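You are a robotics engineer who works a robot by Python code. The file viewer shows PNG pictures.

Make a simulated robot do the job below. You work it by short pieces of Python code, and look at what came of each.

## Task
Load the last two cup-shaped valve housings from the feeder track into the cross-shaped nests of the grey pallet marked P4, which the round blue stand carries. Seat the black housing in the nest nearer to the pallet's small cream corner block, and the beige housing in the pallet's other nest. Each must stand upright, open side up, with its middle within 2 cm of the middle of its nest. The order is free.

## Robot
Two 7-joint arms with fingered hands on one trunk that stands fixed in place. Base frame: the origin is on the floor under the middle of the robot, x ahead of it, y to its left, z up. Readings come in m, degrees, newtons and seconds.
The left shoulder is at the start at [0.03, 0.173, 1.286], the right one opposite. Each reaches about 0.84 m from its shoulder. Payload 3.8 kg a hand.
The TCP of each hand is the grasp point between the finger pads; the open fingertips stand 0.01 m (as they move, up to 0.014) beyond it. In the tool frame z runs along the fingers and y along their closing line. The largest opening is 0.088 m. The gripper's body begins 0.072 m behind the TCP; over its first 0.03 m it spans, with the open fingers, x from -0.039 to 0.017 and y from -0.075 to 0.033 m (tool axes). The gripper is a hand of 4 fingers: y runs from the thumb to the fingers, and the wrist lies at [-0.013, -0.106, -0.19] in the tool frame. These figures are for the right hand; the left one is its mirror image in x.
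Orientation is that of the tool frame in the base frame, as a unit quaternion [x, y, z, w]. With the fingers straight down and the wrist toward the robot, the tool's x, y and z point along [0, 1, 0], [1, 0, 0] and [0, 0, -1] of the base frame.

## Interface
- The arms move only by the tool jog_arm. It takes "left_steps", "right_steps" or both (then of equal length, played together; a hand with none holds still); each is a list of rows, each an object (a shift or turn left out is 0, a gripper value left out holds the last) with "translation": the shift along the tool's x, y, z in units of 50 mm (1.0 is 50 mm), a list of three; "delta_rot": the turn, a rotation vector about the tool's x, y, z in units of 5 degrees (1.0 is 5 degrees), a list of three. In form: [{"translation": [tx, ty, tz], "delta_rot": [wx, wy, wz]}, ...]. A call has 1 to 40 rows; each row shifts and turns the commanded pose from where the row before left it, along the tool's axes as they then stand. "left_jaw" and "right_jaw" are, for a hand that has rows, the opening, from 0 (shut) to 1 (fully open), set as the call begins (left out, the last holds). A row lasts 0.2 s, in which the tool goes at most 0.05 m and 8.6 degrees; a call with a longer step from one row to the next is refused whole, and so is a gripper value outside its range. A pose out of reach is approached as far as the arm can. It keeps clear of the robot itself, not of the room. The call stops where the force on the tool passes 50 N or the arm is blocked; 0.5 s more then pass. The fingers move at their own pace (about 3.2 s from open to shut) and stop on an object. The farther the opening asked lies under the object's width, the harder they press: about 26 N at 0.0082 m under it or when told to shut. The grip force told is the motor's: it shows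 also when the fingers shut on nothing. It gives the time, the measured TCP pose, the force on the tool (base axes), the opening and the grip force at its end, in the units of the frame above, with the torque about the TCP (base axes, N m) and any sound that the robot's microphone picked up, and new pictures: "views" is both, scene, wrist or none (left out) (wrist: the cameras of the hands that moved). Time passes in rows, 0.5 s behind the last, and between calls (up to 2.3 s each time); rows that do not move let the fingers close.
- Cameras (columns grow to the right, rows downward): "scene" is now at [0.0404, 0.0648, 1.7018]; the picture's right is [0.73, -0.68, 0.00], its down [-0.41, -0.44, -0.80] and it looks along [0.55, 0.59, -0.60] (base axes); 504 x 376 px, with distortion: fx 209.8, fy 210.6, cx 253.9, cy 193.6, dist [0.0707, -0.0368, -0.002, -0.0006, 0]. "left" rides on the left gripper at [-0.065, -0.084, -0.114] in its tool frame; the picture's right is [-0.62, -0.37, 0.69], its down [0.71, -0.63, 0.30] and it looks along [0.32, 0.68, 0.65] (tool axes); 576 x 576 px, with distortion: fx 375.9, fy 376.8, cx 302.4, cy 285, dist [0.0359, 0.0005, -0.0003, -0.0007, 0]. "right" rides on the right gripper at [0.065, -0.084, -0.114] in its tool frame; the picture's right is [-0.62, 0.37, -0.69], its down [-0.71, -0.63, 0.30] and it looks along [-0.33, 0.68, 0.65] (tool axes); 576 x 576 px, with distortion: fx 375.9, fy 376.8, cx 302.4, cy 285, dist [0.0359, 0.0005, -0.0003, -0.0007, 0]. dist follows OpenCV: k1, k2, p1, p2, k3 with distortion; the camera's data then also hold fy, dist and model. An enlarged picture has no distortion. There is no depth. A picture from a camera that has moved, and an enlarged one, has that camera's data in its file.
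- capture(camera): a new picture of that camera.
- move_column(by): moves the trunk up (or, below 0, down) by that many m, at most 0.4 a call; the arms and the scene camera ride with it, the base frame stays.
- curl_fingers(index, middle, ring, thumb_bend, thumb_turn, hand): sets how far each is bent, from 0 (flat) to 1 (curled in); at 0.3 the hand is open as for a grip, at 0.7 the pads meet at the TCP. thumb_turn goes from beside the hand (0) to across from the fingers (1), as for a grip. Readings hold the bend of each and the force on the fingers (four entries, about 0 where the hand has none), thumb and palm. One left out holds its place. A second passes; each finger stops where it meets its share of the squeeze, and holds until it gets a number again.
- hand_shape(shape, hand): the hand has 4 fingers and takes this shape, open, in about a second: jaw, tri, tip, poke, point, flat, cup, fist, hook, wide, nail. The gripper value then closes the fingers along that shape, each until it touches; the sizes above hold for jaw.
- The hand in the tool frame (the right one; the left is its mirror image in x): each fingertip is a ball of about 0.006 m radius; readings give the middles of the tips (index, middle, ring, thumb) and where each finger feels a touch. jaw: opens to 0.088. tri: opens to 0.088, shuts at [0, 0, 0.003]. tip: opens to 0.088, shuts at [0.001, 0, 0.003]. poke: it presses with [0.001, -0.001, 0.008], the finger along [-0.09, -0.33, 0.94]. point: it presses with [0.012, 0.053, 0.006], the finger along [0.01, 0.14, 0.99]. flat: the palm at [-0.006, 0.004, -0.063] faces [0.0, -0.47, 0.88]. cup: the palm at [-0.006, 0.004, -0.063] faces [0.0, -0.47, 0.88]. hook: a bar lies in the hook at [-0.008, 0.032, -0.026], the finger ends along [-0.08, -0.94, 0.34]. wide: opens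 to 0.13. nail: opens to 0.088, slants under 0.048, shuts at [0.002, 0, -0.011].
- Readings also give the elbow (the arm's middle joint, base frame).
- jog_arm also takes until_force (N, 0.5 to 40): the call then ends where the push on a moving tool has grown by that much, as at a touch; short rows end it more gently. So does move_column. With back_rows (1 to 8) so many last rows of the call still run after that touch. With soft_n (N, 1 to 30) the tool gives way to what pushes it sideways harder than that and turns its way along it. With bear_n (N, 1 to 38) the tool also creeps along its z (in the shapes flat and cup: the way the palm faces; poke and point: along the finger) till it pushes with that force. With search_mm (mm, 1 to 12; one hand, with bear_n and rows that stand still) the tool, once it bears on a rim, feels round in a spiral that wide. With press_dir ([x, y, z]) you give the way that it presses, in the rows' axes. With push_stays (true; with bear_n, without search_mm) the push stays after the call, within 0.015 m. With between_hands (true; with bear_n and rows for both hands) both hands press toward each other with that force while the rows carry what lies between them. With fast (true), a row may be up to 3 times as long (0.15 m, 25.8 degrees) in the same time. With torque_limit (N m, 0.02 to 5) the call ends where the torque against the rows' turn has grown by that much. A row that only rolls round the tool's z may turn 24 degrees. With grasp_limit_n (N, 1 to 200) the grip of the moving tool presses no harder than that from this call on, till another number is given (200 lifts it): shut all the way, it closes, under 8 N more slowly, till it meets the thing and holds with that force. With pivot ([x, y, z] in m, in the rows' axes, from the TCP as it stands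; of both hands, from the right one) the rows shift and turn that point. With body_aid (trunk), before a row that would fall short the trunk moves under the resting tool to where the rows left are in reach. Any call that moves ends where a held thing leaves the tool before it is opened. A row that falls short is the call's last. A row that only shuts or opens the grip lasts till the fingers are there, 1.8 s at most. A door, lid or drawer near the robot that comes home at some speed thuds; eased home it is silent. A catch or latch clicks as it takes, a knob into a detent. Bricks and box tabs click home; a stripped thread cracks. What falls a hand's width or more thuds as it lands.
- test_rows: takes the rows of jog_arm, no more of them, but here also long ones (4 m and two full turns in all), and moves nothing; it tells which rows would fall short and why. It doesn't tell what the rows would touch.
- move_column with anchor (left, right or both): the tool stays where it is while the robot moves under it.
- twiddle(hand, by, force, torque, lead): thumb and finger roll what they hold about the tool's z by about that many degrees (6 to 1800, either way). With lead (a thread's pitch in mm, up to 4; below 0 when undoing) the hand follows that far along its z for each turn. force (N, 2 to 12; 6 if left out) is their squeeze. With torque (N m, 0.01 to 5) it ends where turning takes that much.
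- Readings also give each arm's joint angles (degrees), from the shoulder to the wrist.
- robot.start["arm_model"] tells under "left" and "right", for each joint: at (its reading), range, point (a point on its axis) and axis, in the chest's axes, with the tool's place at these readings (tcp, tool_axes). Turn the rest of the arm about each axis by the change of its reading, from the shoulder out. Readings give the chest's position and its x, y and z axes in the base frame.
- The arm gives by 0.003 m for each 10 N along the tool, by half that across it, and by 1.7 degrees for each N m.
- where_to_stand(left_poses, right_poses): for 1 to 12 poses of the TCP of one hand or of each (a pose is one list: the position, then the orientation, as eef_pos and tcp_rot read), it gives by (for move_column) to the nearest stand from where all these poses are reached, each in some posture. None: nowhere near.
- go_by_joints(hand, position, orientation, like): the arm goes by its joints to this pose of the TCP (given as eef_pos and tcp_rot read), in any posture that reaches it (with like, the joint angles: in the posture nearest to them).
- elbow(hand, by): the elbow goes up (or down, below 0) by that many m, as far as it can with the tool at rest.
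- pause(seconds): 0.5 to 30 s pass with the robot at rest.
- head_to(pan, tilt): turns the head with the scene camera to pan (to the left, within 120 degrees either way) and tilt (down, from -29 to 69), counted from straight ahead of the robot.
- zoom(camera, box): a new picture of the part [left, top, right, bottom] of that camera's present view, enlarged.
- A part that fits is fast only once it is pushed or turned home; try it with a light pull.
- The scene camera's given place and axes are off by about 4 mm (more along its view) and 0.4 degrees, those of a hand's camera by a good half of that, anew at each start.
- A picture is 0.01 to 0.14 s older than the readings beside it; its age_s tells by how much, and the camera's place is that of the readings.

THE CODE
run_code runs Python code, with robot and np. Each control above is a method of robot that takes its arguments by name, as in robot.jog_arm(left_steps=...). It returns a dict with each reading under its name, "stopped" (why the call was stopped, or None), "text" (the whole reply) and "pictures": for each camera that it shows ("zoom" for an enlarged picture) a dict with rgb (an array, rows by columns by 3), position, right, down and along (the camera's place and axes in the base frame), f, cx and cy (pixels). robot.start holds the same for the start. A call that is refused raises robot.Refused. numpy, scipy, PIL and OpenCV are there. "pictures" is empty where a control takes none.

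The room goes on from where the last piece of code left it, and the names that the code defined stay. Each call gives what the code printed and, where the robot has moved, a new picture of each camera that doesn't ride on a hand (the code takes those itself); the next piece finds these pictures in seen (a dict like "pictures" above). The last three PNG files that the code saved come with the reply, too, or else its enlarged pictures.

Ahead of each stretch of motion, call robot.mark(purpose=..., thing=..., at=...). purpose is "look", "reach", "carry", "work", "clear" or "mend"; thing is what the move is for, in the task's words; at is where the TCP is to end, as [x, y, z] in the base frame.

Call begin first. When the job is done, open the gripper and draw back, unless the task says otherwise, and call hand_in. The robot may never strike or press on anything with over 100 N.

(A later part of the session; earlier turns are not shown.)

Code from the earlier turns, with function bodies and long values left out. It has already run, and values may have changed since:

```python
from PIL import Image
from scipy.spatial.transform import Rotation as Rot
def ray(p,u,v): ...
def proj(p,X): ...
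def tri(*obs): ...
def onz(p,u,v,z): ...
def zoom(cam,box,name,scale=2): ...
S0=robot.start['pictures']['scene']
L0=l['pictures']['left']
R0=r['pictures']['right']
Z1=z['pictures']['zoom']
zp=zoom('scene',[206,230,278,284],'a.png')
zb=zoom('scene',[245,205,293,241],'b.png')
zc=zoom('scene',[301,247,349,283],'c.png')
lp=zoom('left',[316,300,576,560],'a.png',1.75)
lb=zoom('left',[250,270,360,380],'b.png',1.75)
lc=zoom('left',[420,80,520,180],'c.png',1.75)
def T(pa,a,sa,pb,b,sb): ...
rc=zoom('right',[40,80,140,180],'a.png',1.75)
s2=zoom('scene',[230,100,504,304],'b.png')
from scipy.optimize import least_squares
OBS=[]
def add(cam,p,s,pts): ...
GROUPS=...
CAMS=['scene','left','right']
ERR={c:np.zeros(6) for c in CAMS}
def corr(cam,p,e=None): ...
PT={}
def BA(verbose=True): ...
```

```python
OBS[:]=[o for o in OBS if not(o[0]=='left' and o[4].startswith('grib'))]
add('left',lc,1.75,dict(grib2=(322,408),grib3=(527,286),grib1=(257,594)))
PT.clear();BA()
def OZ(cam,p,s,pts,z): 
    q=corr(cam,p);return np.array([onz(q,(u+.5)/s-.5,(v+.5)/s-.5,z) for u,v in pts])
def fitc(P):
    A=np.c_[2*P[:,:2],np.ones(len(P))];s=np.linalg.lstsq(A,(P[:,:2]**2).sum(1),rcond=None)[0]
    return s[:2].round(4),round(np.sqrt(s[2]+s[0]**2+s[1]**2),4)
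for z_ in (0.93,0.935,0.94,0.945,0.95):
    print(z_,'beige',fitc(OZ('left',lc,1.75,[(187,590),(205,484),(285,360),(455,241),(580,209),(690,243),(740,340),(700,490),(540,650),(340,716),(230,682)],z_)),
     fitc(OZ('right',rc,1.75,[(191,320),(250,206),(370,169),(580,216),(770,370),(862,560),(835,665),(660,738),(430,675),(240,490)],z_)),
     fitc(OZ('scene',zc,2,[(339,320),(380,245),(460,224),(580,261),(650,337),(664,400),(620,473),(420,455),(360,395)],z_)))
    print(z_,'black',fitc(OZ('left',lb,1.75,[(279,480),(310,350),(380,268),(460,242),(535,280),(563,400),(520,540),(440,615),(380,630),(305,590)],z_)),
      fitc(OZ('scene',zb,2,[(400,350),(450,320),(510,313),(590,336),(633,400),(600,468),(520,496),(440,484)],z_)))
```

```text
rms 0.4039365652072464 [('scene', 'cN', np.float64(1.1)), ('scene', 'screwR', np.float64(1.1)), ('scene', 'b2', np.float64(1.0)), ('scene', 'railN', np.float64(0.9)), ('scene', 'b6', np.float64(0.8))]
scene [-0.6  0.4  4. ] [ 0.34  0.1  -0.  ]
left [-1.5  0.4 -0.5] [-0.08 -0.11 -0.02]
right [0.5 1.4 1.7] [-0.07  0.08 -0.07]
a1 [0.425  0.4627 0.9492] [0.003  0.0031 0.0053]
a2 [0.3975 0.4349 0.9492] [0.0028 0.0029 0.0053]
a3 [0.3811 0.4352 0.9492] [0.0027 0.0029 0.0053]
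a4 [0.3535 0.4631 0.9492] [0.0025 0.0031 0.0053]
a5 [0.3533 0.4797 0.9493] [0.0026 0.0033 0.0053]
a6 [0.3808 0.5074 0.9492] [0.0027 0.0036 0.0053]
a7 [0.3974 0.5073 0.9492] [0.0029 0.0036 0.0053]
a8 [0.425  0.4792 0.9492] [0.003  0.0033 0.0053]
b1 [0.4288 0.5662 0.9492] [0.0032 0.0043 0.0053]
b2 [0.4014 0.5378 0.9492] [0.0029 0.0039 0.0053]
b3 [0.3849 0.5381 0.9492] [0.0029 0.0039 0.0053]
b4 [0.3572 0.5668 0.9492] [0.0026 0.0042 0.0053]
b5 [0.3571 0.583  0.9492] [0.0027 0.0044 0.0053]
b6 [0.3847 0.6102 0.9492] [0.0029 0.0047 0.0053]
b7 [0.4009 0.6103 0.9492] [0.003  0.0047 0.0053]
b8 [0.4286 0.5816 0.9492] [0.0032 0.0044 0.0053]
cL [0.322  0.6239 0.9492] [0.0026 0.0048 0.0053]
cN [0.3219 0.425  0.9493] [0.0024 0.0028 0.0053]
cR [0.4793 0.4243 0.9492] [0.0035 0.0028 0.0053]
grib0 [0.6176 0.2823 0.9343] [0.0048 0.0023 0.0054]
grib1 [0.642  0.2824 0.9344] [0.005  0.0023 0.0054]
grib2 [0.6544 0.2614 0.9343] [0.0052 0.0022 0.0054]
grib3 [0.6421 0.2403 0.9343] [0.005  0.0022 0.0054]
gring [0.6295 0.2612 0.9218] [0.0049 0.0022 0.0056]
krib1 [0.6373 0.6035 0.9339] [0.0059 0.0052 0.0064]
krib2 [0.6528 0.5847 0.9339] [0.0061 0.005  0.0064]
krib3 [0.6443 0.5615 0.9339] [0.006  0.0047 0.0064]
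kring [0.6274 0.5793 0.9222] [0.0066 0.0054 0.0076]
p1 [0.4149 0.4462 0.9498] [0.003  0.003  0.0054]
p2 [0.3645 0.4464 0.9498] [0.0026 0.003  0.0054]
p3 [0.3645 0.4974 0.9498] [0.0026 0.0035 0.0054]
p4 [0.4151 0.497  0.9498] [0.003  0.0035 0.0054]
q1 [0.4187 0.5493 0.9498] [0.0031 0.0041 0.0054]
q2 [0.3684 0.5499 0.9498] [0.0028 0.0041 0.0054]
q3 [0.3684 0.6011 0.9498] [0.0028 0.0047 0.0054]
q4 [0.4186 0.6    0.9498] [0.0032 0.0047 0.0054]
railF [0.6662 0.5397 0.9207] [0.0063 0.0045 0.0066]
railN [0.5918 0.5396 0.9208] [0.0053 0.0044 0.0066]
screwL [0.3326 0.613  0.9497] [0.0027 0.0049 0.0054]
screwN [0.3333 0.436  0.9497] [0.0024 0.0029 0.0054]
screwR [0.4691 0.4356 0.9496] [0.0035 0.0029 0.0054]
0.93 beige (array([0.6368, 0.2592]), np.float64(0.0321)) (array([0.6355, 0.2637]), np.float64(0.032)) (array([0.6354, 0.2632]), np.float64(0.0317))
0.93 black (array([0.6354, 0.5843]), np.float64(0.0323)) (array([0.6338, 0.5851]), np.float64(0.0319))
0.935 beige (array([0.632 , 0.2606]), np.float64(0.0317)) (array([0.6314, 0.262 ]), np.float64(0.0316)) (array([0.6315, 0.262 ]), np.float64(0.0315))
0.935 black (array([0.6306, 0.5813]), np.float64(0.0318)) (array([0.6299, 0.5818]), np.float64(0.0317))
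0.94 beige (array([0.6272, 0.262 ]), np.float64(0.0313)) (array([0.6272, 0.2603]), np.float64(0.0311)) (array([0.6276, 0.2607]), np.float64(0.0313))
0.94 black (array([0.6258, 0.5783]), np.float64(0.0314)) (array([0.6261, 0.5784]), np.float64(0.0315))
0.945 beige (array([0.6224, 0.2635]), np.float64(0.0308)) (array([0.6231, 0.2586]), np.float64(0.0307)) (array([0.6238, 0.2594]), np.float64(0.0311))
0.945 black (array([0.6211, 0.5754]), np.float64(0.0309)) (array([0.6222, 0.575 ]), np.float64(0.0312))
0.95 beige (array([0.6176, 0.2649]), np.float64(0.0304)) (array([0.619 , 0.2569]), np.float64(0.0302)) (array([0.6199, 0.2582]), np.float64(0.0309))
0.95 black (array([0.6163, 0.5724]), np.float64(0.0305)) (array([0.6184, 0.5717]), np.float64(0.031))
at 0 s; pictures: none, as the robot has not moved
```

```python
def TC(ca,pa,a,sa,cb,pb,b,sb): return T(corr(ca,pa),a,sa,corr(cb,pb),b,sb)
for n,a,b in [('red1',(533,275),(240,391)),('red2',(570,296),(280,342)),('sensor plate',(292,465),(459,779)),('endwall far',(487,288),(250,478)),('endwall near',(263,437),(415,829)),('lowrail N',(510,640),(805,482)),('cream',(400,225),(137,590))]:
    print(n,TC('scene',zb,a,2,'left',lb,b,1.75))
for z_ in (0.90,0.905,0.91):
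    print(z_,'black bottom',np.linalg.norm(OZ('left',lb,1.75,[(686,440),(670,530),(600,620),(520,667)],z_)[:,:2]-[.6277,.5795],axis=1).round(4),
      'beige bottom',np.linalg.norm(OZ('right',rc,1.75,[(400,842),(520,874),(620,873),(700,842)],z_)[:,:2]-[.629,.261],axis=1).round(4))
for z_ in (0.97,0.98,0.99,1.0): print('box top',OZ('scene',zb,2,[(510,41),(595,94),(712,15)],z_).tolist())
for z_ in (0.89,0.90,0.91): print('box bot',OZ('scene',zb,2,[(690,300),(612,360)],z_).tolist())
def az(cam,p,u,v):
    o,d=ray(corr(cam,p),u,v);return o[:2],d[:2]/np.linalg.norm(d[:2])
def cross(a,b):
    t=np.linalg.solve(np.c_[a[1],-b[1]],b[0]-a[0]);return (a[0]+t[0]*a[1]).round(3)
print('pole',cross(az('scene',Z1,345,40),az('left',L0,200,155)),cross(az('scene',Z1,397,40),az('left',L0,215,117)))
def quat(yaw,lean=0):
    R=Rot.from_euler('z',yaw,degrees=True)*Rot.from_euler('y',-lean,degrees=True)*Rot.from_matrix(np.array([[0,1,0],[1,0,0],[0,0,-1.]]).T)
    return R
for yaw in (-30,0,20,35,50,70,90):
    for nm,P in (('black',[.6275,.5795,.928]),('beige',[.629,.261,.928]),('A',[.389,.471,.97]),('B',[.393,.574,.97])):
        w=robot.where_to_stand(left_poses=[P+quat(yaw).as_quat().tolist()])
        print(yaw,nm,w['text'][:200].replace('\n',' '))
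```

```text
red1 (array([0.6696, 0.6096, 0.933 ]), [0.0002, 0.0002])
red2 (array([0.6735, 0.6001, 0.9298]), [0.0002, 0.0002])
sensor plate (array([0.5807, 0.6057, 0.9297]), [0.0001, 0.0001])
endwall far (array([0.6724, 0.6274, 0.9148]), [0.0, 0.0])
endwall near (array([0.5911, 0.6263, 0.9166]), [0.0004, 0.0004])
lowrail N (array([0.5904, 0.5415, 0.9092]), [0.0021, 0.0021])
cream (array([0.6645, 0.6516, 0.9254]), [0.0001, 0.0001])
0.9 black bottom [0.0233 0.0224 0.0233 0.0303] beige bottom [0.0237 0.0253 0.0277 0.0306]
0.905 black bottom [0.0274 0.0272 0.0264 0.0304] beige bottom [0.0274 0.028  0.0293 0.0308]
0.91 black bottom [0.0317 0.032  0.03   0.0313] beige bottom [0.031  0.031  0.0312 0.0315]
box top [[0.6992, 0.6481, 0.97], [0.6998, 0.619, 0.97], [0.7452, 0.6196, 0.97]]
box top [[0.6902, 0.6402, 0.98], [0.6908, 0.6114, 0.98], [0.7355, 0.6121, 0.98]]
box top [[0.6812, 0.6322, 0.99], [0.6817, 0.6038, 0.99], [0.7259, 0.6045, 0.99]]
box top [[0.6722, 0.6242, 1.0], [0.6727, 0.5963, 1.0], [0.7162, 0.5969, 1.0]]
box bot [[0.7285, 0.6051, 0.89], [0.6964, 0.6038, 0.89]]
box bot [[0.72, 0.5984, 0.9], [0.6884, 0.5972, 0.9]]
box bot [[0.7115, 0.5918, 0.91], [0.6803, 0.5905, 0.91]]
pole [0.886 0.514] [1.015 0.471]
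-30 black by: None
-30 beige by: -0.1
-30 A by: 0.0
-30 B by: -0.1
0 black by: None
0 beige by: -0.1
0 A by: 0.0
0 B by: 0.0
20 black by: None
20 beige by: -0.1
20 A by: 0.0
20 B by: 0.0
35 black by: None
35 beige by: -0.1
35 A by: 0.0
35 B by: 0.0
50 black by: None
50 beige by: -0.1
50 A by: 0.0
50 B by: 0.0
70 black by: None
70 beige by: -0.1
70 A by: 0.0
70 B by: 0.0
90 black by: None
90 beige by: -0.1
90 A by: 0.0
90 B by: 0.0
at 0 s; pictures: scene
```

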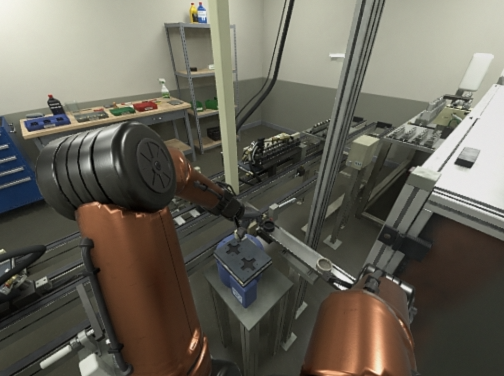

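```python
print('hinge',cross(az('scene',s2,285,249),az('right',R0,80,345)))
print('cab edge',cross(az('scene',s2,260,267),az('right',R0,160,262)))
for uv in [(160,262),(205,220),(300,140),(100,310)]: print(uv,az('right',R0,*uv))
print('track meets cab',OZ('right',R0,1,[(165,255),(205,220)],0.921))
print('left track end',OZ('left',L0,1,[(575,48),(555,2)],0.921))
print('cream block base',OZ('scene',zp,2,[(402,112),(428,131),(448,120),(497,166),(578,115)],0.949))
for z_ in(0.97,0.98,0.99): print(OZ('scene',zp,2,[(399,20)],z_))
print('cream post',az('scene',S0,225,170),az('scene',S0,238,170),az('left',L0,150,455),az('left',L0,150,410))
print(cross(az('scene',S0,225,170),az('left',L0,150,455)))
def ori(yaw,pitch=0,roll=0):
    return quat(yaw,pitch)*Rot.from_euler('y',-roll,degrees=True)
print(ori(65,0,10).as_matrix().round(2))
for yaw in (55,65,75):
  for pitch,roll in((0,10),(0,15),(0,20),(3,8),(3,12),(5,5),(5,10),(5,15),(8,5)):
    R=ori(yaw,pitch,roll);P=np.array([.6275,.5795,.925]);W=P+R.apply([.013,-.106,-.19])
    w=robot.where_to_stand(left_poses=[P.tolist()+R.as_quat().tolist()])
    print(yaw,pitch,roll,W.round(3),np.linalg.norm(W[:2]-[.03,.174]).round(3),w['text'])
za=zoom('left',[60,380,260,576],'a.png',1.5)
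zq=zoom('scene',[225,218,265,248],'b.png',2)
```

```text
hinge [0.498 0.108]
cab edge [0.517 0.126]
(160, 262) (array([0.33830047, 0.14113025]), array([ 0.99640923, -0.08466788]))
(205, 220) (array([0.33830047, 0.14113025]), array([ 0.99804029, -0.06257457]))
(300, 140) (array([0.33830047, 0.14113025]), array([ 0.99857584, -0.05335061]))
(100, 310) (array([0.33830047, 0.14113025]), array([ 0.99535814, -0.09624015]))
track meets cab [[0.5894 0.1225 0.921 ]
 [0.668  0.1205 0.921 ]]
left track end [[0.6025 0.1494 0.921 ]
 [0.6682 0.1105 0.921 ]]
cream block base [[0.4373 0.6207 0.949 ]
 [0.4383 0.6083 0.949 ]
 [0.4463 0.6075 0.949 ]
 [0.4454 0.5812 0.949 ]
 [0.4795 0.5795 0.949 ]]
[[0.4511 0.6377 0.97  ]]
[[0.4455 0.6299 0.98  ]]
[[0.4399 0.6221 0.99  ]]
cream post (array([0.04200316, 0.0674178 ]), array([0.5613067 , 0.82760787])) (array([0.04200316, 0.0674178 ]), array([0.6175672 , 0.78651812])) (array([0.28368654, 0.36454148]), array([0.52515528, 0.85100642])) (array([0.28368654, 0.36454148]), array([0.61104161, 0.79159848]))
[0.689 1.022]
[[-0.89  0.42  0.16]
 [ 0.42  0.91 -0.07]
 [-0.17 -0.   -0.98]]
55 0 10 [0.529 0.519 1.11 ] 0.607 by: None
55 0 15 [0.516 0.528 1.105] 0.601 by: None
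55 0 20 [0.503 0.537 1.099] 0.597 by: None
55 3 8 [0.529 0.507 1.106] 0.6 by: None
55 3 12 [0.519 0.515 1.102] 0.596 by: None
55 5 5 [0.533 0.496 1.103] 0.598 by: None
55 5 10 [0.52  0.506 1.1  ] 0.592 by: -0.2
55 5 15 [0.507 0.516 1.095] 0.587 by: -0.2
55 8 5 [0.528 0.489 1.097] 0.589 by: -0.2
65 0 10 [0.541 0.503 1.11 ] 0.608 by: None
65 0 15 [0.527 0.51  1.105] 0.599 by: None
65 0 20 [0.513 0.516 1.099] 0.592 by: -0.2
65 3 8 [0.543 0.491 1.106] 0.603 by: None
65 3 12 [0.531 0.497 1.102] 0.596 by: None
65 5 5 [0.549 0.481 1.103] 0.603 by: None
65 5 10 [0.535 0.489 1.1  ] 0.595 by: None
65 5 15 [0.52  0.496 1.095] 0.586 by: -0.2
65 8 5 [0.545 0.473 1.097] 0.596 by: None
75 0 10 [0.556 0.489 1.11 ] 0.613 by: None
75 0 15 [0.54  0.493 1.105] 0.602 by: None
75 0 20 [0.525 0.497 1.099] 0.592 by: -0.2
75 3 8 [0.56  0.478 1.106] 0.611 by: None
75 3 12 [0.547 0.482 1.102] 0.602 by: None
75 5 5 [0.567 0.469 1.103] 0.613 by: None
75 5 10 [0.552 0.474 1.1  ] 0.602 by: None
75 5 15 [0.536 0.478 1.095] 0.591 by: -0.2
75 8 5 [0.565 0.46  1.097] 0.607 by: None
at 0 s; pictures: scene, a.png, b.png
```

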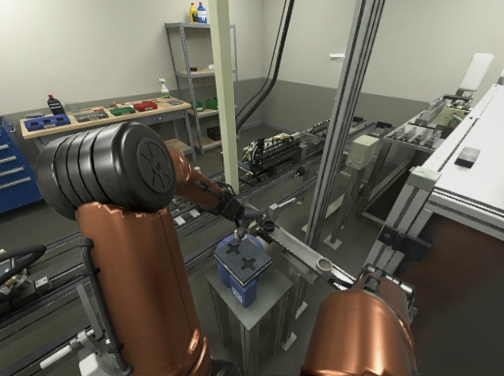

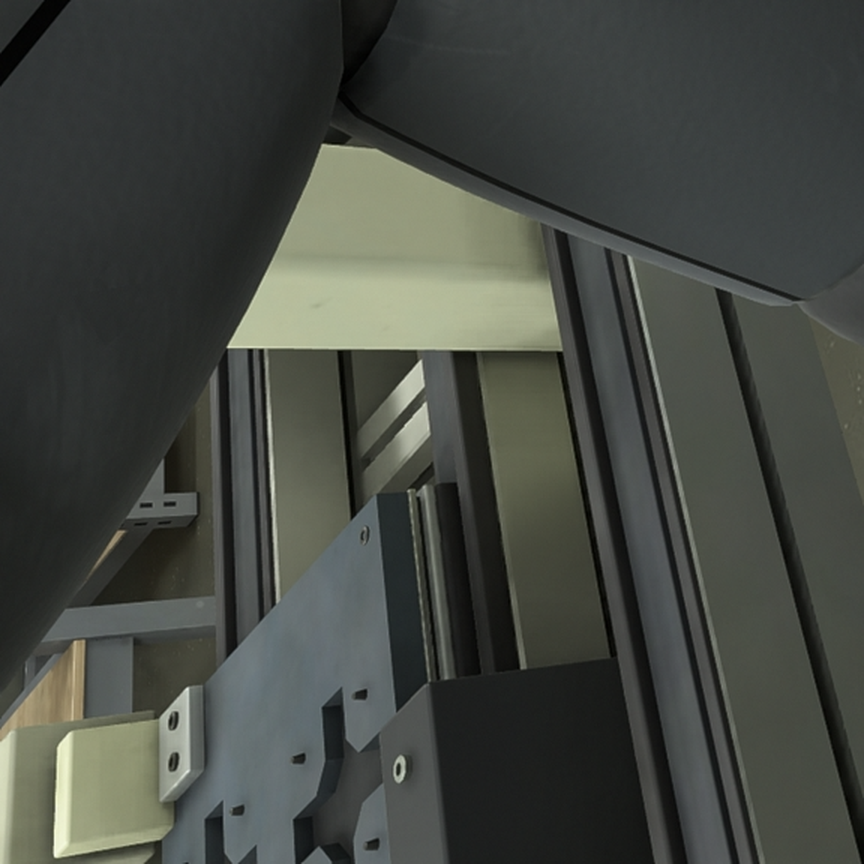

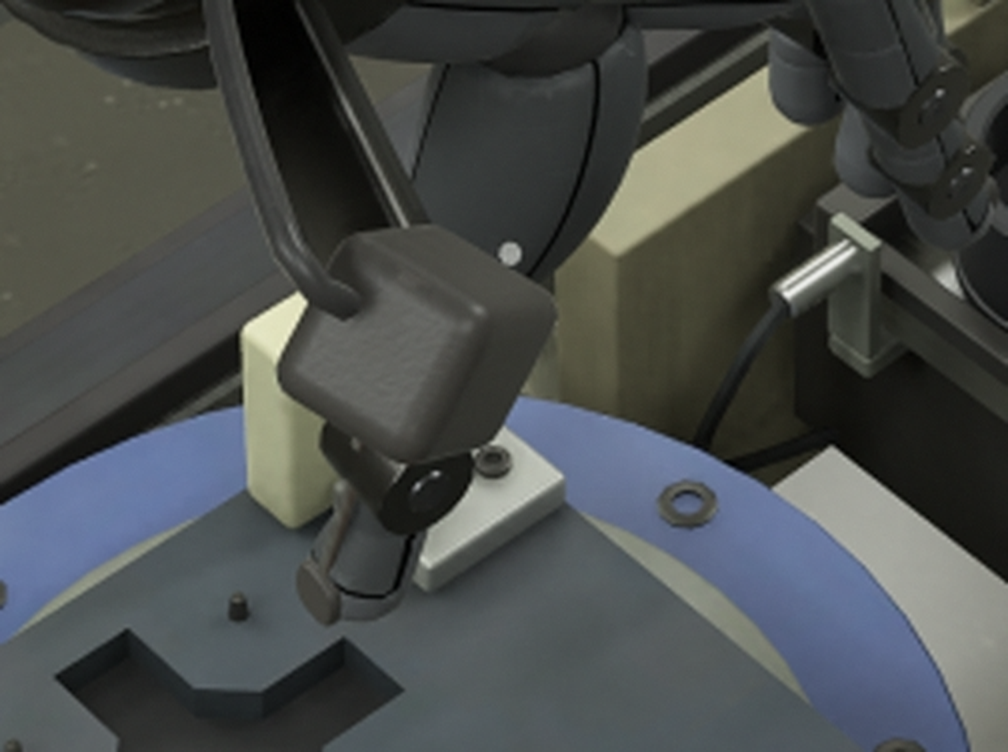

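```python
def onx(cam,p,u,v,x):
    o,d=ray(corr(cam,p),u,v);return (o+d*(x-o[0])/d[0]).round(3)
print('lower hinge',[onx('right',R0,*uv,0.50) for uv in[(80,345),(100,355),(140,378),(272,545)]])
rh=zoom('right',[50,310,170,430],'a.png',1.5)
sh=zoom('scene',[370,215,440,267],'b.png',2)
ST=dict(robot.start)
def pose(): return np.array(ST['left_eef_pos']),Rot.from_quat(ST['left_tcp_rot'])
from scipy.spatial.transform import Slerp
def rows_from(P,Rs):
    out=[]
    for i in range(1,len(P)):
        out.append(dict(translation=(Rs[i-1].inv().apply(P[i]-P[i-1])/0.05).tolist(),delta_rot=((Rs[i-1].inv()*Rs[i]).as_rotvec(degrees=True)/5).tolist()))
    return out
def plan(wps,R1=None,v=0.16,w=30,blend=0.03,rot_span=(0,1),start=None,nmin=3):
    p0,R0_=start or pose();R1=R0_ if R1 is None else R1
    W=[p0]+[np.array(x,float) for x in wps];pts=[W[0]]
    for i in range(1,len(W)-1):
        a=W[i-1]-W[i];b=W[i+1]-W[i];la,lb_=np.linalg.norm(a),np.linalg.norm(b)
        A=W[i]+a/la*min(blend,la*.5);B=W[i]+b/lb_*min(blend,lb_*.5)
        pts+=[(1-t)**2*A+2*t*(1-t)*W[i]+t*t*B for t in np.linspace(0,1,12)]
    pts=np.array(pts+[W[-1]]);s=np.r_[0,np.cumsum(np.linalg.norm(np.diff(pts,axis=0),axis=1)+1e-9)]
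    ang=np.degrees((R0_.inv()*R1).magnitude())
    n=int(np.ceil(max(s[-1]/v,ang/w/(rot_span[1]-rot_span[0]))/0.2))+2;n=min(max(n,nmin),40)
    k=np.minimum(np.minimum(np.arange(n)+.7,n-np.arange(n)-.3)/2.7,1);u=np.r_[0,np.cumsum(k)]/k.sum()
    P=np.stack([np.interp(u*s[-1],s,pts[:,j]) for j in range(3)],1)
    Rs=Slerp([0,1],Rot.concatenate([R0_,R1]))(np.clip((u-rot_span[0])/(rot_span[1]-rot_span[0]),0,1))
    return rows_from(P,Rs)
def show(r_):
    ST.update({k:v for k,v in r_.items() if k!='pictures'})
    for k in ['stopped','t','left_eef_pos','left_tcp_rot','left_contact_force','left_moment','left_opening','left_grip_force','left_finger forces','left_fingertips','left_joint angles','left_elbow','chest position','right_eef_pos','right_contact_force']:
        if k in r_: print(k,r_[k])
    for k in r_:
        if k not in robot.start and k!='pictures': print('*',k,r_[k])
    return r_
RK=ori(60,5,12)
rows=plan([[0.620,0.573,1.183]],RK)
print(len(rows),robot.test_rows(left_steps=rows)['text'])
for o_ in [(60,5,12),(60,4,8),(60,2,8),(60,0,8)]:
    rows=plan([[0.620,0.573,1.183],[0.6275,0.5795,1.115]],ori(*o_))
    print(o_,len(rows),robot.test_rows(left_steps=rows)['text'])
```

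```text
lower hinge [array([0.5  , 0.108, 0.807]), array([0.5  , 0.086, 0.822]), array([0.5  , 0.039, 0.844]), array([ 0.5  , -0.404,  0.635])]
13 left hand would fall short: row 13 (row 13: joint 7 at its end (1 is at the shoulder); short by 0.006 m and 1.0 degrees; another posture of the arm reaches the last pose; with body_aid the robot looks for a place from which the rows are in reach)
left fingertips at the last pose, as now bent (base frame): [[0.648, 0.613, 1.186], [0.637, 0.621, 1.182], [0.625, 0.628, 1.182], [0.595, 0.53, 1.177]]
(60, 5, 12) 13 left hand would fall short: row 12, 13 (row 12: joint 7 at its end (1 is at the shoulder); short by 0.009 m and 2.0 degrees; another posture of the arm reaches the last pose; with body_aid the robot looks for a place from which the rows are in reach)
left fingertips at the last pose, as now bent (base frame): [[0.656, 0.619, 1.118], [0.645, 0.627, 1.114], [0.633, 0.634, 1.114], [0.602, 0.536, 1.11]]
(60, 4, 8) 13 left hand would fall short: row 11, 12, 13 (row 11: joint 7 at its end (1 is at the shoulder); short by 0.008 m and 1.0 degrees; another posture of the arm reaches the last pose; with body_aid the robot looks for a place from which the rows are in reach)
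left fingertips at the last pose, as now bent (base frame): [[0.656, 0.619, 1.117], [0.645, 0.627, 1.114], [0.632, 0.634, 1.115], [0.602, 0.536, 1.11]]
(60, 2, 8) 13 left hand would fall short: row 11, 12, 13 (row 11: joint 7 at its end (1 is at the shoulder); short by 0.017 m and 3.0 degrees; another posture of the arm reaches the last pose; with body_aid the robot looks for a place from which the rows are in reach)
left fingertips at the last pose, as now bent (base frame): [[0.656, 0.62, 1.115], [0.645, 0.628, 1.112], [0.632, 0.635, 1.113], [0.602, 0.537, 1.112]]
(60, 0, 8) 13 left hand would fall short: row 11, 12, 13 (row 11: joint 7 at its end (1 is at the shoulder); short by 0.026 m and 4.0 degrees; another posture of the arm reaches the last pose; with body_aid the robot looks for a place from which the rows are in reach)
left fingertips at the last pose, as now bent (base frame): [[0.656, 0.619, 1.114], [0.645, 0.627, 1.111], [0.632, 0.634, 1.112], [0.602, 0.536, 1.114]]
at 0 s; pictures: scene, a.png, b.png
```

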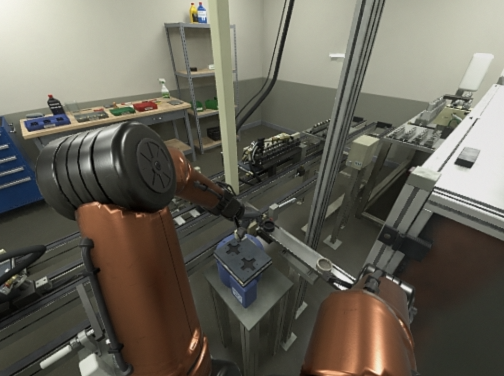

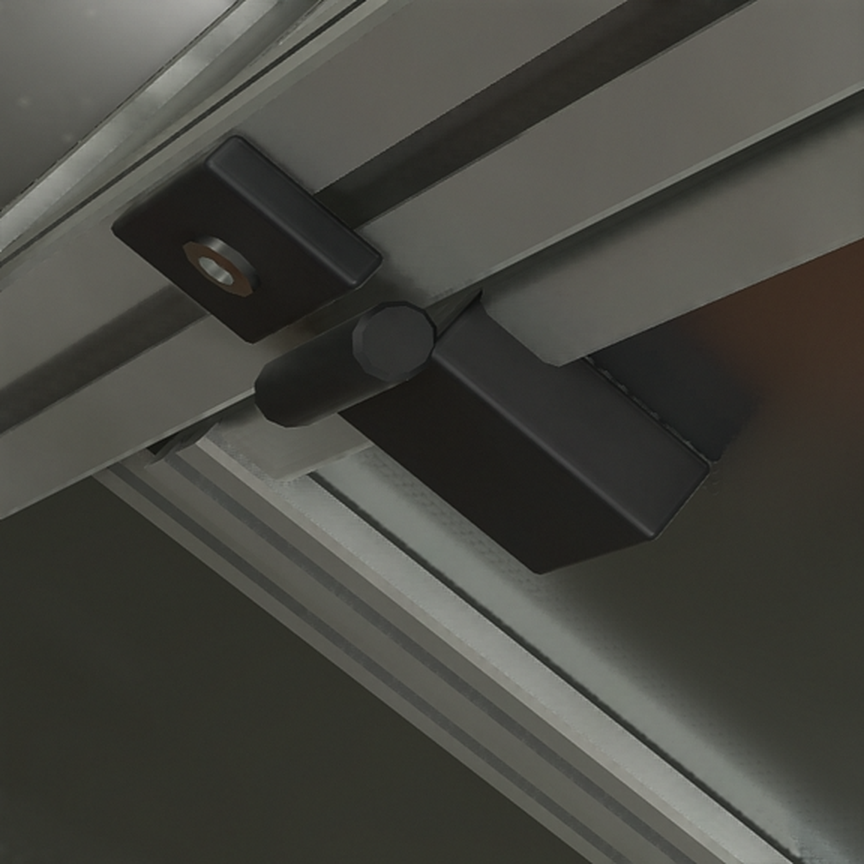

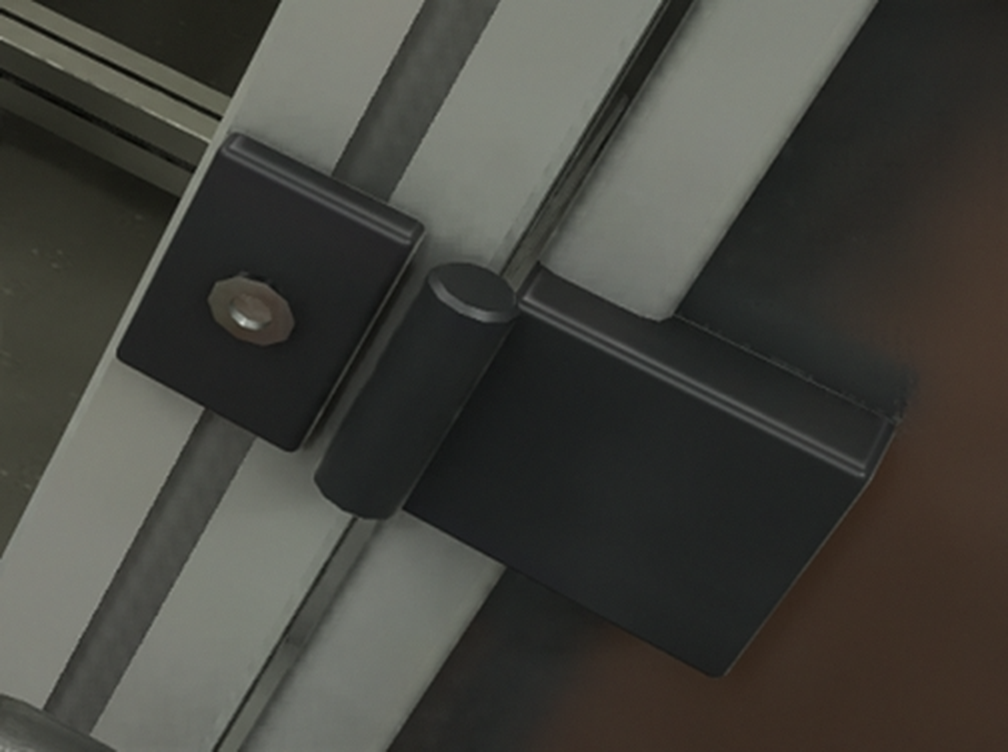

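```python
print('hinge screw',cross(az('scene',sh,249/2,312/2),az('right',rh,216/1.5,269/1.5)),'knuckle',cross(az('scene',sh,472/2,290/2),az('right',rh,393/1.5,340/1.5)),'post',cross(az('scene',sh,333/2,172/2),az('right',rh,316/1.5,191/1.5)))
AM=robot.start['arm_model']['left'];Q0=np.array(AM['at']);RG=np.array(AM['range']);AP=np.array(AM['point']);AX=np.array(AM['axis']);AX/=np.linalg.norm(AX,axis=1)[:,None]
def fk(q,ch=np.zeros(3)):
    R=np.eye(3);t=np.zeros(3);pts=[]
    Rs=Rot.from_rotvec(AX*np.radians(np.array(q)-Q0)[:,None]).as_matrix()
    for i in range(7):
        pts.append(R@AP[i]+t+ch)
        t=t+R@(AP[i]-Rs[i]@AP[i]);R=R@Rs[i]
    return R@np.array(AM['tcp'])+t+ch,Rot.from_matrix(R@np.array(AM['tool_axes']).T),np.array(pts)
def ik(P,R,q0,ch,j3=None):
    def f(q):
        p,r_,_=fk(q,ch)
        return np.r_[(p-P)*1000,(r_*R.inv()).as_rotvec(degrees=True)*3,(q-q0)*0.003,0 if j3 is None else (q[2]-j3)*.3]
    s=least_squares(f,np.array(q0,float));return s.x,np.linalg.norm(s.fun[:6])
CH=np.array([0,0.0017,1.2853-0.19])
poses=dict(black=([.6275,.5795,.924],ori(60,4,10)),blackup=([.615,.57,.99],ori(60,4,10)),B=([.393,.574,.963],ori(60,4,10)),beige=([.629,.261,.933],ori(0)),A=([.389,.471,.972],ori(10)))
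for n,(P,R) in poses.items():
    for j3 in (-40,-10,20,50,80):
        q,e=ik(np.array(P),R,Q0,CH,j3);print(n,q.round(0),round(e,2),'elbow',fk(q,CH)[2][3].round(2))
```

```text
hinge screw [0.495 0.106] knuckle [0.494 0.083] post [0.505 0.106]
black [ 16.  60. -40.  48.   8.  25.  30.] 0.0 elbow [0.3  0.32 1.19]
black [ 27.  56. -10.  48. -37.  28.  54.] 0.0 elbow [0.28 0.36 1.19]
black [ 39.  57.  20.  48. -70.  37.  66.] 0.0 elbow [0.26 0.39 1.18]
black [ 49.  63.  50.  48. -96.  48.  68.] 0.0 elbow [0.25 0.41 1.14]
black [  54.   74.   80.   48. -121.   60.   63.] 0.0 elbow [0.24 0.42 1.1 ]
blackup [ 12.  51. -40.  54.   4.  28.  31.] 0.0 elbow [0.29 0.31 1.24]
blackup [  25.   47.  -10.   54. -217.  -32.  233.] 0.0 elbow [0.26 0.35 1.24]
blackup [ 38.  48.  20.  54. -66.  40.  64.] 0.0 elbow [0.24 0.38 1.22]
blackup [ 50.  54.  50.  54. -91.  52.  68.] 0.0 elbow [0.23 0.41 1.19]
blackup [  56.   66.   80.   54. -295.  -65.  244.] 0.0 elbow [0.22 0.43 1.14]
B [ 14.  21. -40. 109. -32.  -4.  45.] 0.01 elbow [0.16 0.33 1.35]
B [  39.   17.  -10.  109. -118.    8.  125.] 0.0 elbow [0.13 0.36 1.35]
B [  64.   18.   20.  109. -108.   15.  110.] 0.0 elbow [0.1  0.38 1.34]
B [  87.   24.   50.  109. -106.   26.  101.] 0.0 elbow [0.06 0.41 1.31]
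B [ 103.   43.   80.  109. -111.   47.   89.] 0.0 elbow [0.01 0.47 1.24]
beige [ -15.   49.  -40.   85. -126.  -18.  124.] 0.0 elbow [0.29 0.2  1.29]
beige [   3.   43.  -10.   85. -199.  -13.  182.] 0.0 elbow [0.27 0.27 1.29]
beige [ 23.  44.  20.  85. -67.  23.  37.] 0.0 elbow [0.26 0.33 1.26]
beige [ 40.  53.  50.  85. -90.  40.  43.] 0.0 elbow [0.26 0.38 1.21]
beige [  50.   73.   80.   85. -110.   62.   38.] 0.0 elbow [0.26 0.41 1.11]
A [   9.   14.  -40.  116. -116.  -20.   83.] 0.0 elbow [0.13 0.32 1.37]
A [  36.   11.  -10.  116. -132.  -14.   95.] 0.0 elbow [0.1  0.34 1.37]
A [  63.   11.   20.  116. -154.  -11.  116.] 0.0 elbow [0.08 0.36 1.36]
A [  88.   16.   50.  116. -200.  -11.  158.] 0.0 elbow [0.06 0.38 1.34]
A [ 107.   32.   80.  116. -253.  -25.  201.] 0.0 elbow [0.01 0.44 1.29]
at 0 s; pictures: none, as the robot has not moved
```

```python
RK=ori(60,4,10);P1=np.array([0.618,0.572,1.183]);CH0=np.array([0,0.0017,1.2853])
q1,e=ik(P1,RK,np.array([42,48,28,54,-75,43,65.]),CH0,28);print(q1.round(1),e)
for u in np.linspace(0,1,6): print(fk(Q0+(q1-Q0)*u,CH0)[0].round(3))
robot.mark(purpose='reach',thing='black valve housing',at=[0.6275,0.5795,0.924])
show(robot.go_by_joints(hand='left',position=P1.tolist(),orientation=RK.as_quat().tolist(),like=q1.tolist()))
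L1=robot.capture(camera='left')['pictures']['left'];Image.fromarray(L1['rgb']).save('a.png')
def zat(cam,p,X,half,name,s=1.75):
    u,v=proj(corr(cam,p),X)[0];H,W=p['rgb'].shape[:2];hv=half*H/W
    u=min(max(u,half),W-half);v=min(max(v,hv),H-hv)
    return zoom(cam,[int(u-half),int(v-hv),int(u+half),int(v+hv)],name,s)
k1=zat('left',L1,[.6275,.5795,.93],70,'b.png')
```

```text
[ 41.1  49.6  28.   52.2 -72.1  43.6  64.3] 4.4067450967769174e-05
[0.368 0.429 1.183]
[0.466 0.487 1.207]
[0.541 0.528 1.229]
[0.59  0.557 1.235]
[0.613 0.573 1.219]
[0.618 0.572 1.183]
stopped None
t 2.5
left_eef_pos [0.6182, 0.5712, 1.1836]
left_tcp_rot [0.261, 0.961, 0.01, 0.092]
left_contact_force [0.0, 0.5, 0.2]
left_moment [-0.02, 0.0, -0.02]
left_opening 0.0877
left_grip_force 0.1
left_finger forces [0.1, 0.0, 0.0, 0.1, 0.1, 0.1]
left_fingertips [[-0.0045, 0.0489, 0.0024], [0.009, 0.0498, 0.0029], [0.0231, 0.0501, 0.0006], [-0.0006, -0.0496, 0.0008]]
left_joint angles [40.7, 49.7, 26.8, 51.7, -70.7, 43.3, 63.5]
left_elbow [0.2413, 0.39, 1.4053]
chest position [-0.0004, 0.0016, 1.2858]
right_eef_pos [0.4227, 0.0763, 1.1762]
right_contact_force [-0.6, -0.5, -0.4]
at 3 s; pictures: scene, a.png, b.png
```

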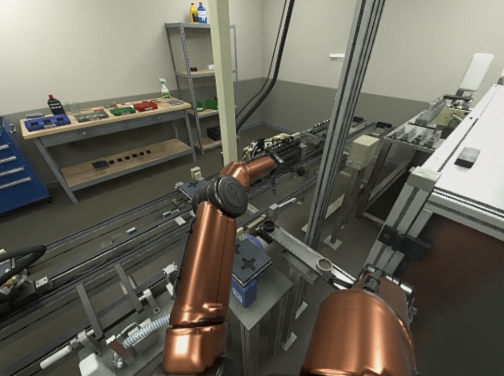

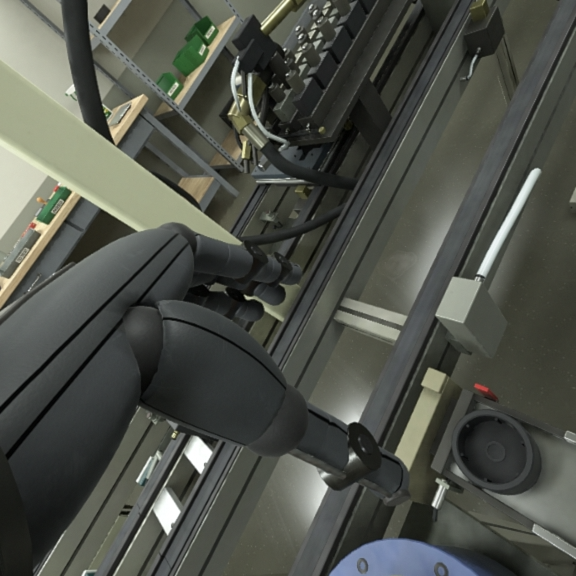

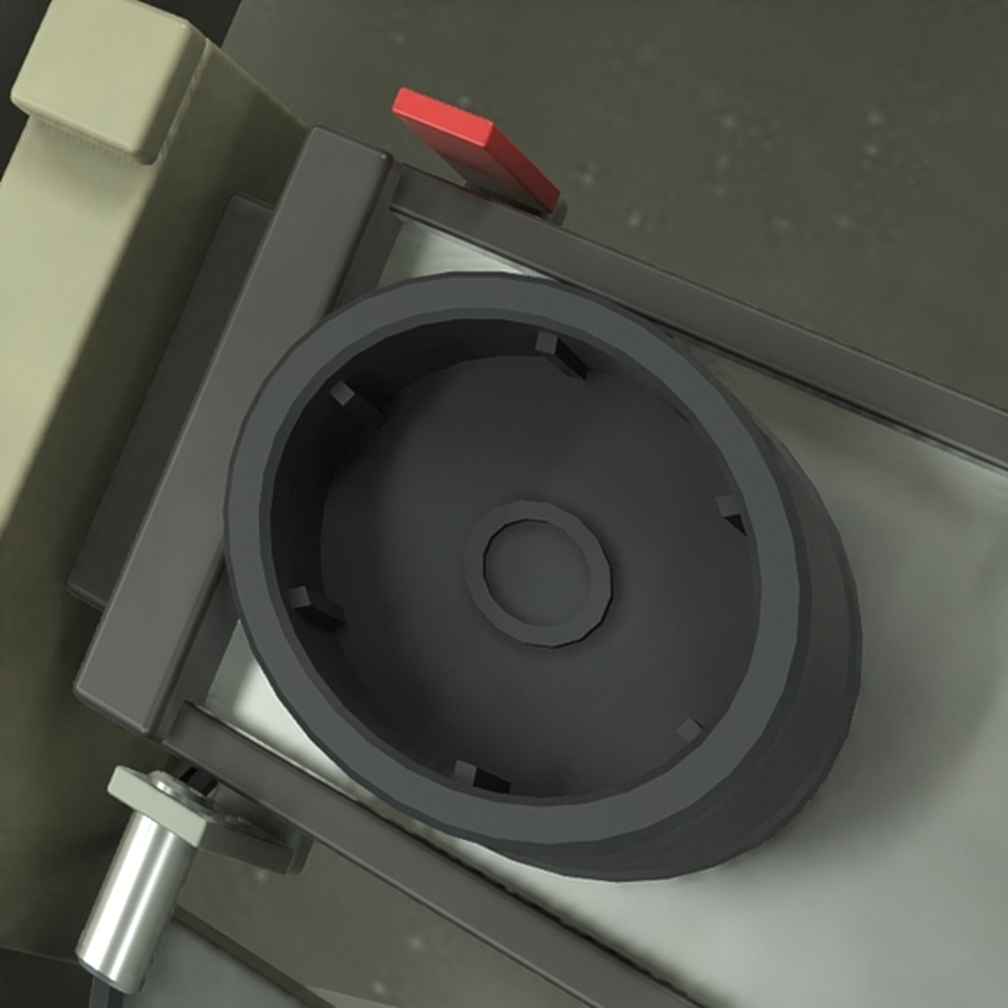

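```python
add('left',k1,1.75,dict(kring=(538,573),krib1=(341,393),krib2=(547,341),krib3=(728,506)))
BA(False)
for n in ['kring','krib1','krib2','krib3','gring','railN','a1']: print(n,PT[n].round(4))
print('A',np.mean([PT['a%d'%i] for i in range(1,9)],0).round(4),'B',np.mean([PT['b%d'%i] for i in range(1,9)],0).round(4))
for z_ in (0.934,0.937,0.94,0.943):
    print(z_,fitc(OZ('left',k1,1.75,[(224,510),(255,390),(330,316),(470,271),(610,300),(740,402),(810,580),(775,735),(680,815),(560,843),(400,808),(270,680)],z_)),fitc(OZ('left',lb,1.75,[(279,480),(310,350),(380,268),(460,242),(535,280),(563,400),(520,540),(440,615),(380,630),(305,590)],z_)))
print('box',TC('scene',zb,(595,94),2,'left',L1,(465,324),1),TC('scene',zb,(510,41),2,'left',L1,(436,316),1))
print('endwall',TC('left',lb,(250,478),1.75,'left',k1,(315,127),1.75))
for o_ in [(60,5,12),(60,4,10),(60,3,10),(60,2,12),(60,2,8),(60,0,12)]:
    rows=plan([[0.6275,0.5795,1.115]],ori(*o_))
    print(o_,len(rows),robot.test_rows(left_steps=rows)['text'])
zq=zoom('scene',[225,218,265,248],'b.png',2)
```

```text
rms 0.4163177708261808 [('scene', 'cN', np.float64(1.2)), ('scene', 'screwR', np.float64(1.1)), ('scene', 'b2', np.float64(1.1)), ('scene', 'b6', np.float64(0.9)), ('scene', 'railN', np.float64(0.9))]
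scene [-0.1  0.9  9.4] [ 0.28  0.14 -0.01]
left [-1.1 -0.4 -0.9] [ 0.01 -0.06 -0.03]
right [0.3 1.1 1.1] [-0.05  0.06 -0.07]
kring [0.6238 0.5749 0.9267]
krib1 [0.6319 0.5978 0.9398]
krib2 [0.6477 0.5793 0.9396]
krib3 [0.6392 0.5565 0.9397]
gring [0.6258 0.2605 0.9265]
railN [0.5882 0.5355 0.9257]
a1 [0.4238 0.4601 0.9531]
A [0.3884 0.4685 0.9531] B [0.3922 0.5704 0.9531]
0.934 (array([0.6244, 0.5777]), np.float64(0.0315)) (array([0.6321, 0.5801]), np.float64(0.0319))
0.937 (array([0.6243, 0.5768]), np.float64(0.0312)) (array([0.6293, 0.5783]), np.float64(0.0316))
0.94 (array([0.6242, 0.5759]), np.float64(0.031)) (array([0.6264, 0.5765]), np.float64(0.0314))
0.943 (array([0.624, 0.575]), np.float64(0.0307)) (array([0.6235, 0.5747]), np.float64(0.0311))
box (array([0.7181, 0.6322, 0.9488]), [0.0009, 0.0009]) (array([0.7185, 0.6633, 0.9475]), [0.0006, 0.0006])
endwall (array([0.6628, 0.6187, 0.9248]), [0.0, 0.0])
(60, 5, 12) 5 every row is in reach
left fingertips at the last pose, as now bent (base frame): [[0.656, 0.62, 1.118], [0.645, 0.628, 1.114], [0.633, 0.635, 1.114], [0.603, 0.537, 1.109]]
(60, 4, 10) 5 every row is in reach
left fingertips at the last pose, as now bent (base frame): [[0.657, 0.62, 1.117], [0.645, 0.628, 1.114], [0.633, 0.635, 1.114], [0.603, 0.537, 1.11]]
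(60, 3, 10) 5 every row is in reach
left fingertips at the last pose, as now bent (base frame): [[0.657, 0.62, 1.116], [0.645, 0.628, 1.113], [0.633, 0.635, 1.113], [0.603, 0.537, 1.111]]
(60, 2, 12) 5 every row is in reach
left fingertips at the last pose, as now bent (base frame): [[0.657, 0.62, 1.115], [0.645, 0.628, 1.112], [0.633, 0.635, 1.112], [0.603, 0.537, 1.112]]
(60, 2, 8) 5 every row is in reach
left fingertips at the last pose, as now bent (base frame): [[0.656, 0.62, 1.115], [0.645, 0.628, 1.112], [0.633, 0.635, 1.113], [0.603, 0.537, 1.112]]
(60, 0, 12) 5 every row is in reach
left fingertips at the last pose, as now bent (base frame): [[0.656, 0.62, 1.114], [0.645, 0.628, 1.11], [0.633, 0.635, 1.11], [0.603, 0.537, 1.113]]
at 3 s; pictures: scene, b.png
```

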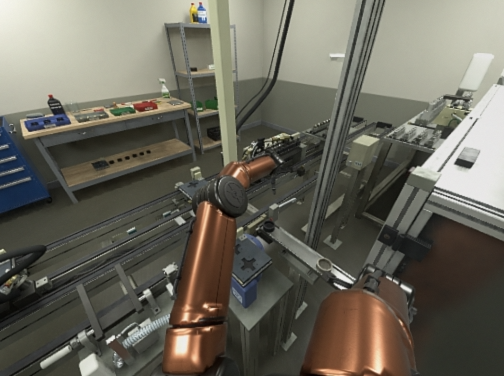

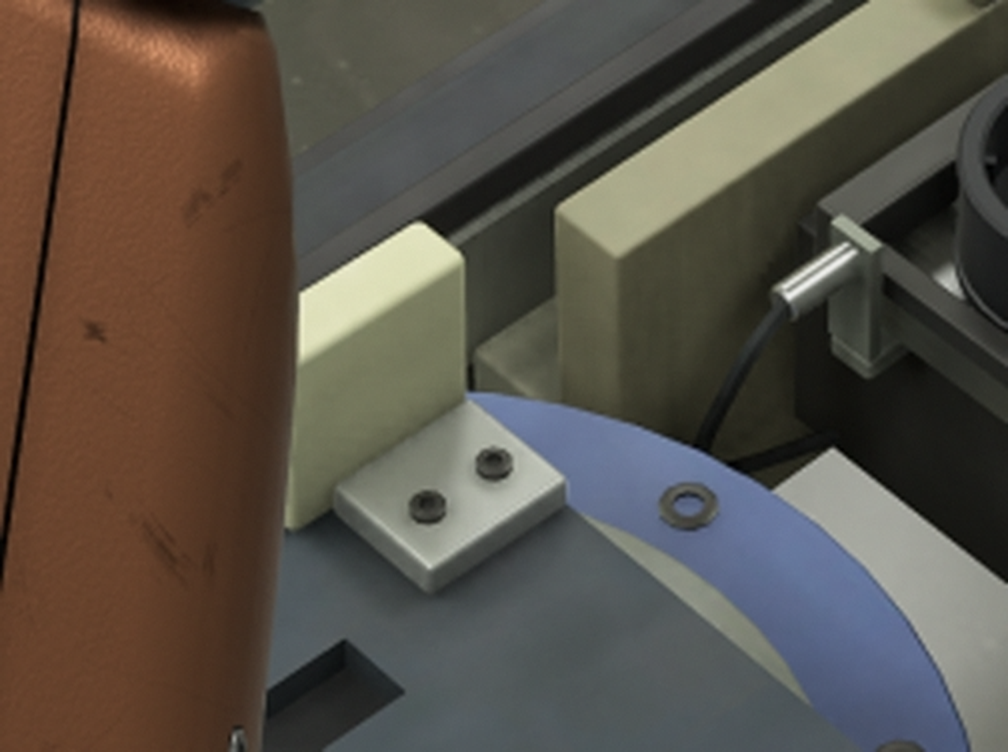

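```python
robot.mark(purpose='reach',thing='black valve housing',at=[0.624,0.575,0.935])
show(robot.hand_shape(shape='tri',hand='left'))
show(robot.move_column(by=-0.18))
L2=robot.capture(camera='left')['pictures']['left'];Image.fromarray(L2['rgb']).save('a.png')
k2=zat('left',L2,[.624,.575,.935],120,'b.png')
```

```text
stopped None
t 3.5
left_eef_pos [0.6182, 0.5714, 1.1837]
left_tcp_rot [0.261, 0.961, 0.011, 0.093]
left_contact_force [-0.2, 0.0, -0.6]
left_moment [0.0, 0.01, 0.02]
left_opening 0.0865
left_grip_force 0.0
left_finger forces [0.0, 0.0, 0.0, 0.1, 0.1, 0.0]
left_fingertips [[-0.0068, 0.0488, 0.0013], [0.0076, 0.049, 0.003], [0.021, -0.0055, -0.0442], [-0.0006, -0.0496, 0.0008]]
left_joint angles [40.7, 49.6, 26.8, 51.7, -70.7, 43.3, 63.5]
left_elbow [0.2413, 0.39, 1.4053]
chest position [-0.0004, 0.0018, 1.2858]
right_eef_pos [0.4227, 0.0765, 1.1762]
right_contact_force [0.0, 1.1, 0.0]
stopped None
t 6.3
left_eef_pos [0.6179, 0.5722, 1.0039]
left_tcp_rot [0.261, 0.961, 0.011, 0.093]
left_contact_force [0.3, 0.1, -0.5]
left_moment [0.0, 0.03, 0.04]
left_opening 0.0865
left_grip_force 0.0
left_finger forces [0.0, 0.0, 0.0, 0.0, 0.0, 0.0]
left_fingertips [[-0.0068, 0.0488, 0.0013], [0.0076, 0.049, 0.003], [0.021, -0.0063, -0.0466], [-0.0006, -0.0496, 0.0008]]
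left_joint angles [40.6, 49.5, 26.8, 51.8, -70.7, 43.3, 63.6]
left_elbow [0.2401, 0.3872, 1.2274]
chest position [0.0002, 0.0008, 1.106]
right_eef_pos [0.4217, 0.0777, 0.9978]
right_contact_force [0.0, 0.2, 0.3]
at 6 s; pictures: scene, a.png, b.png
```

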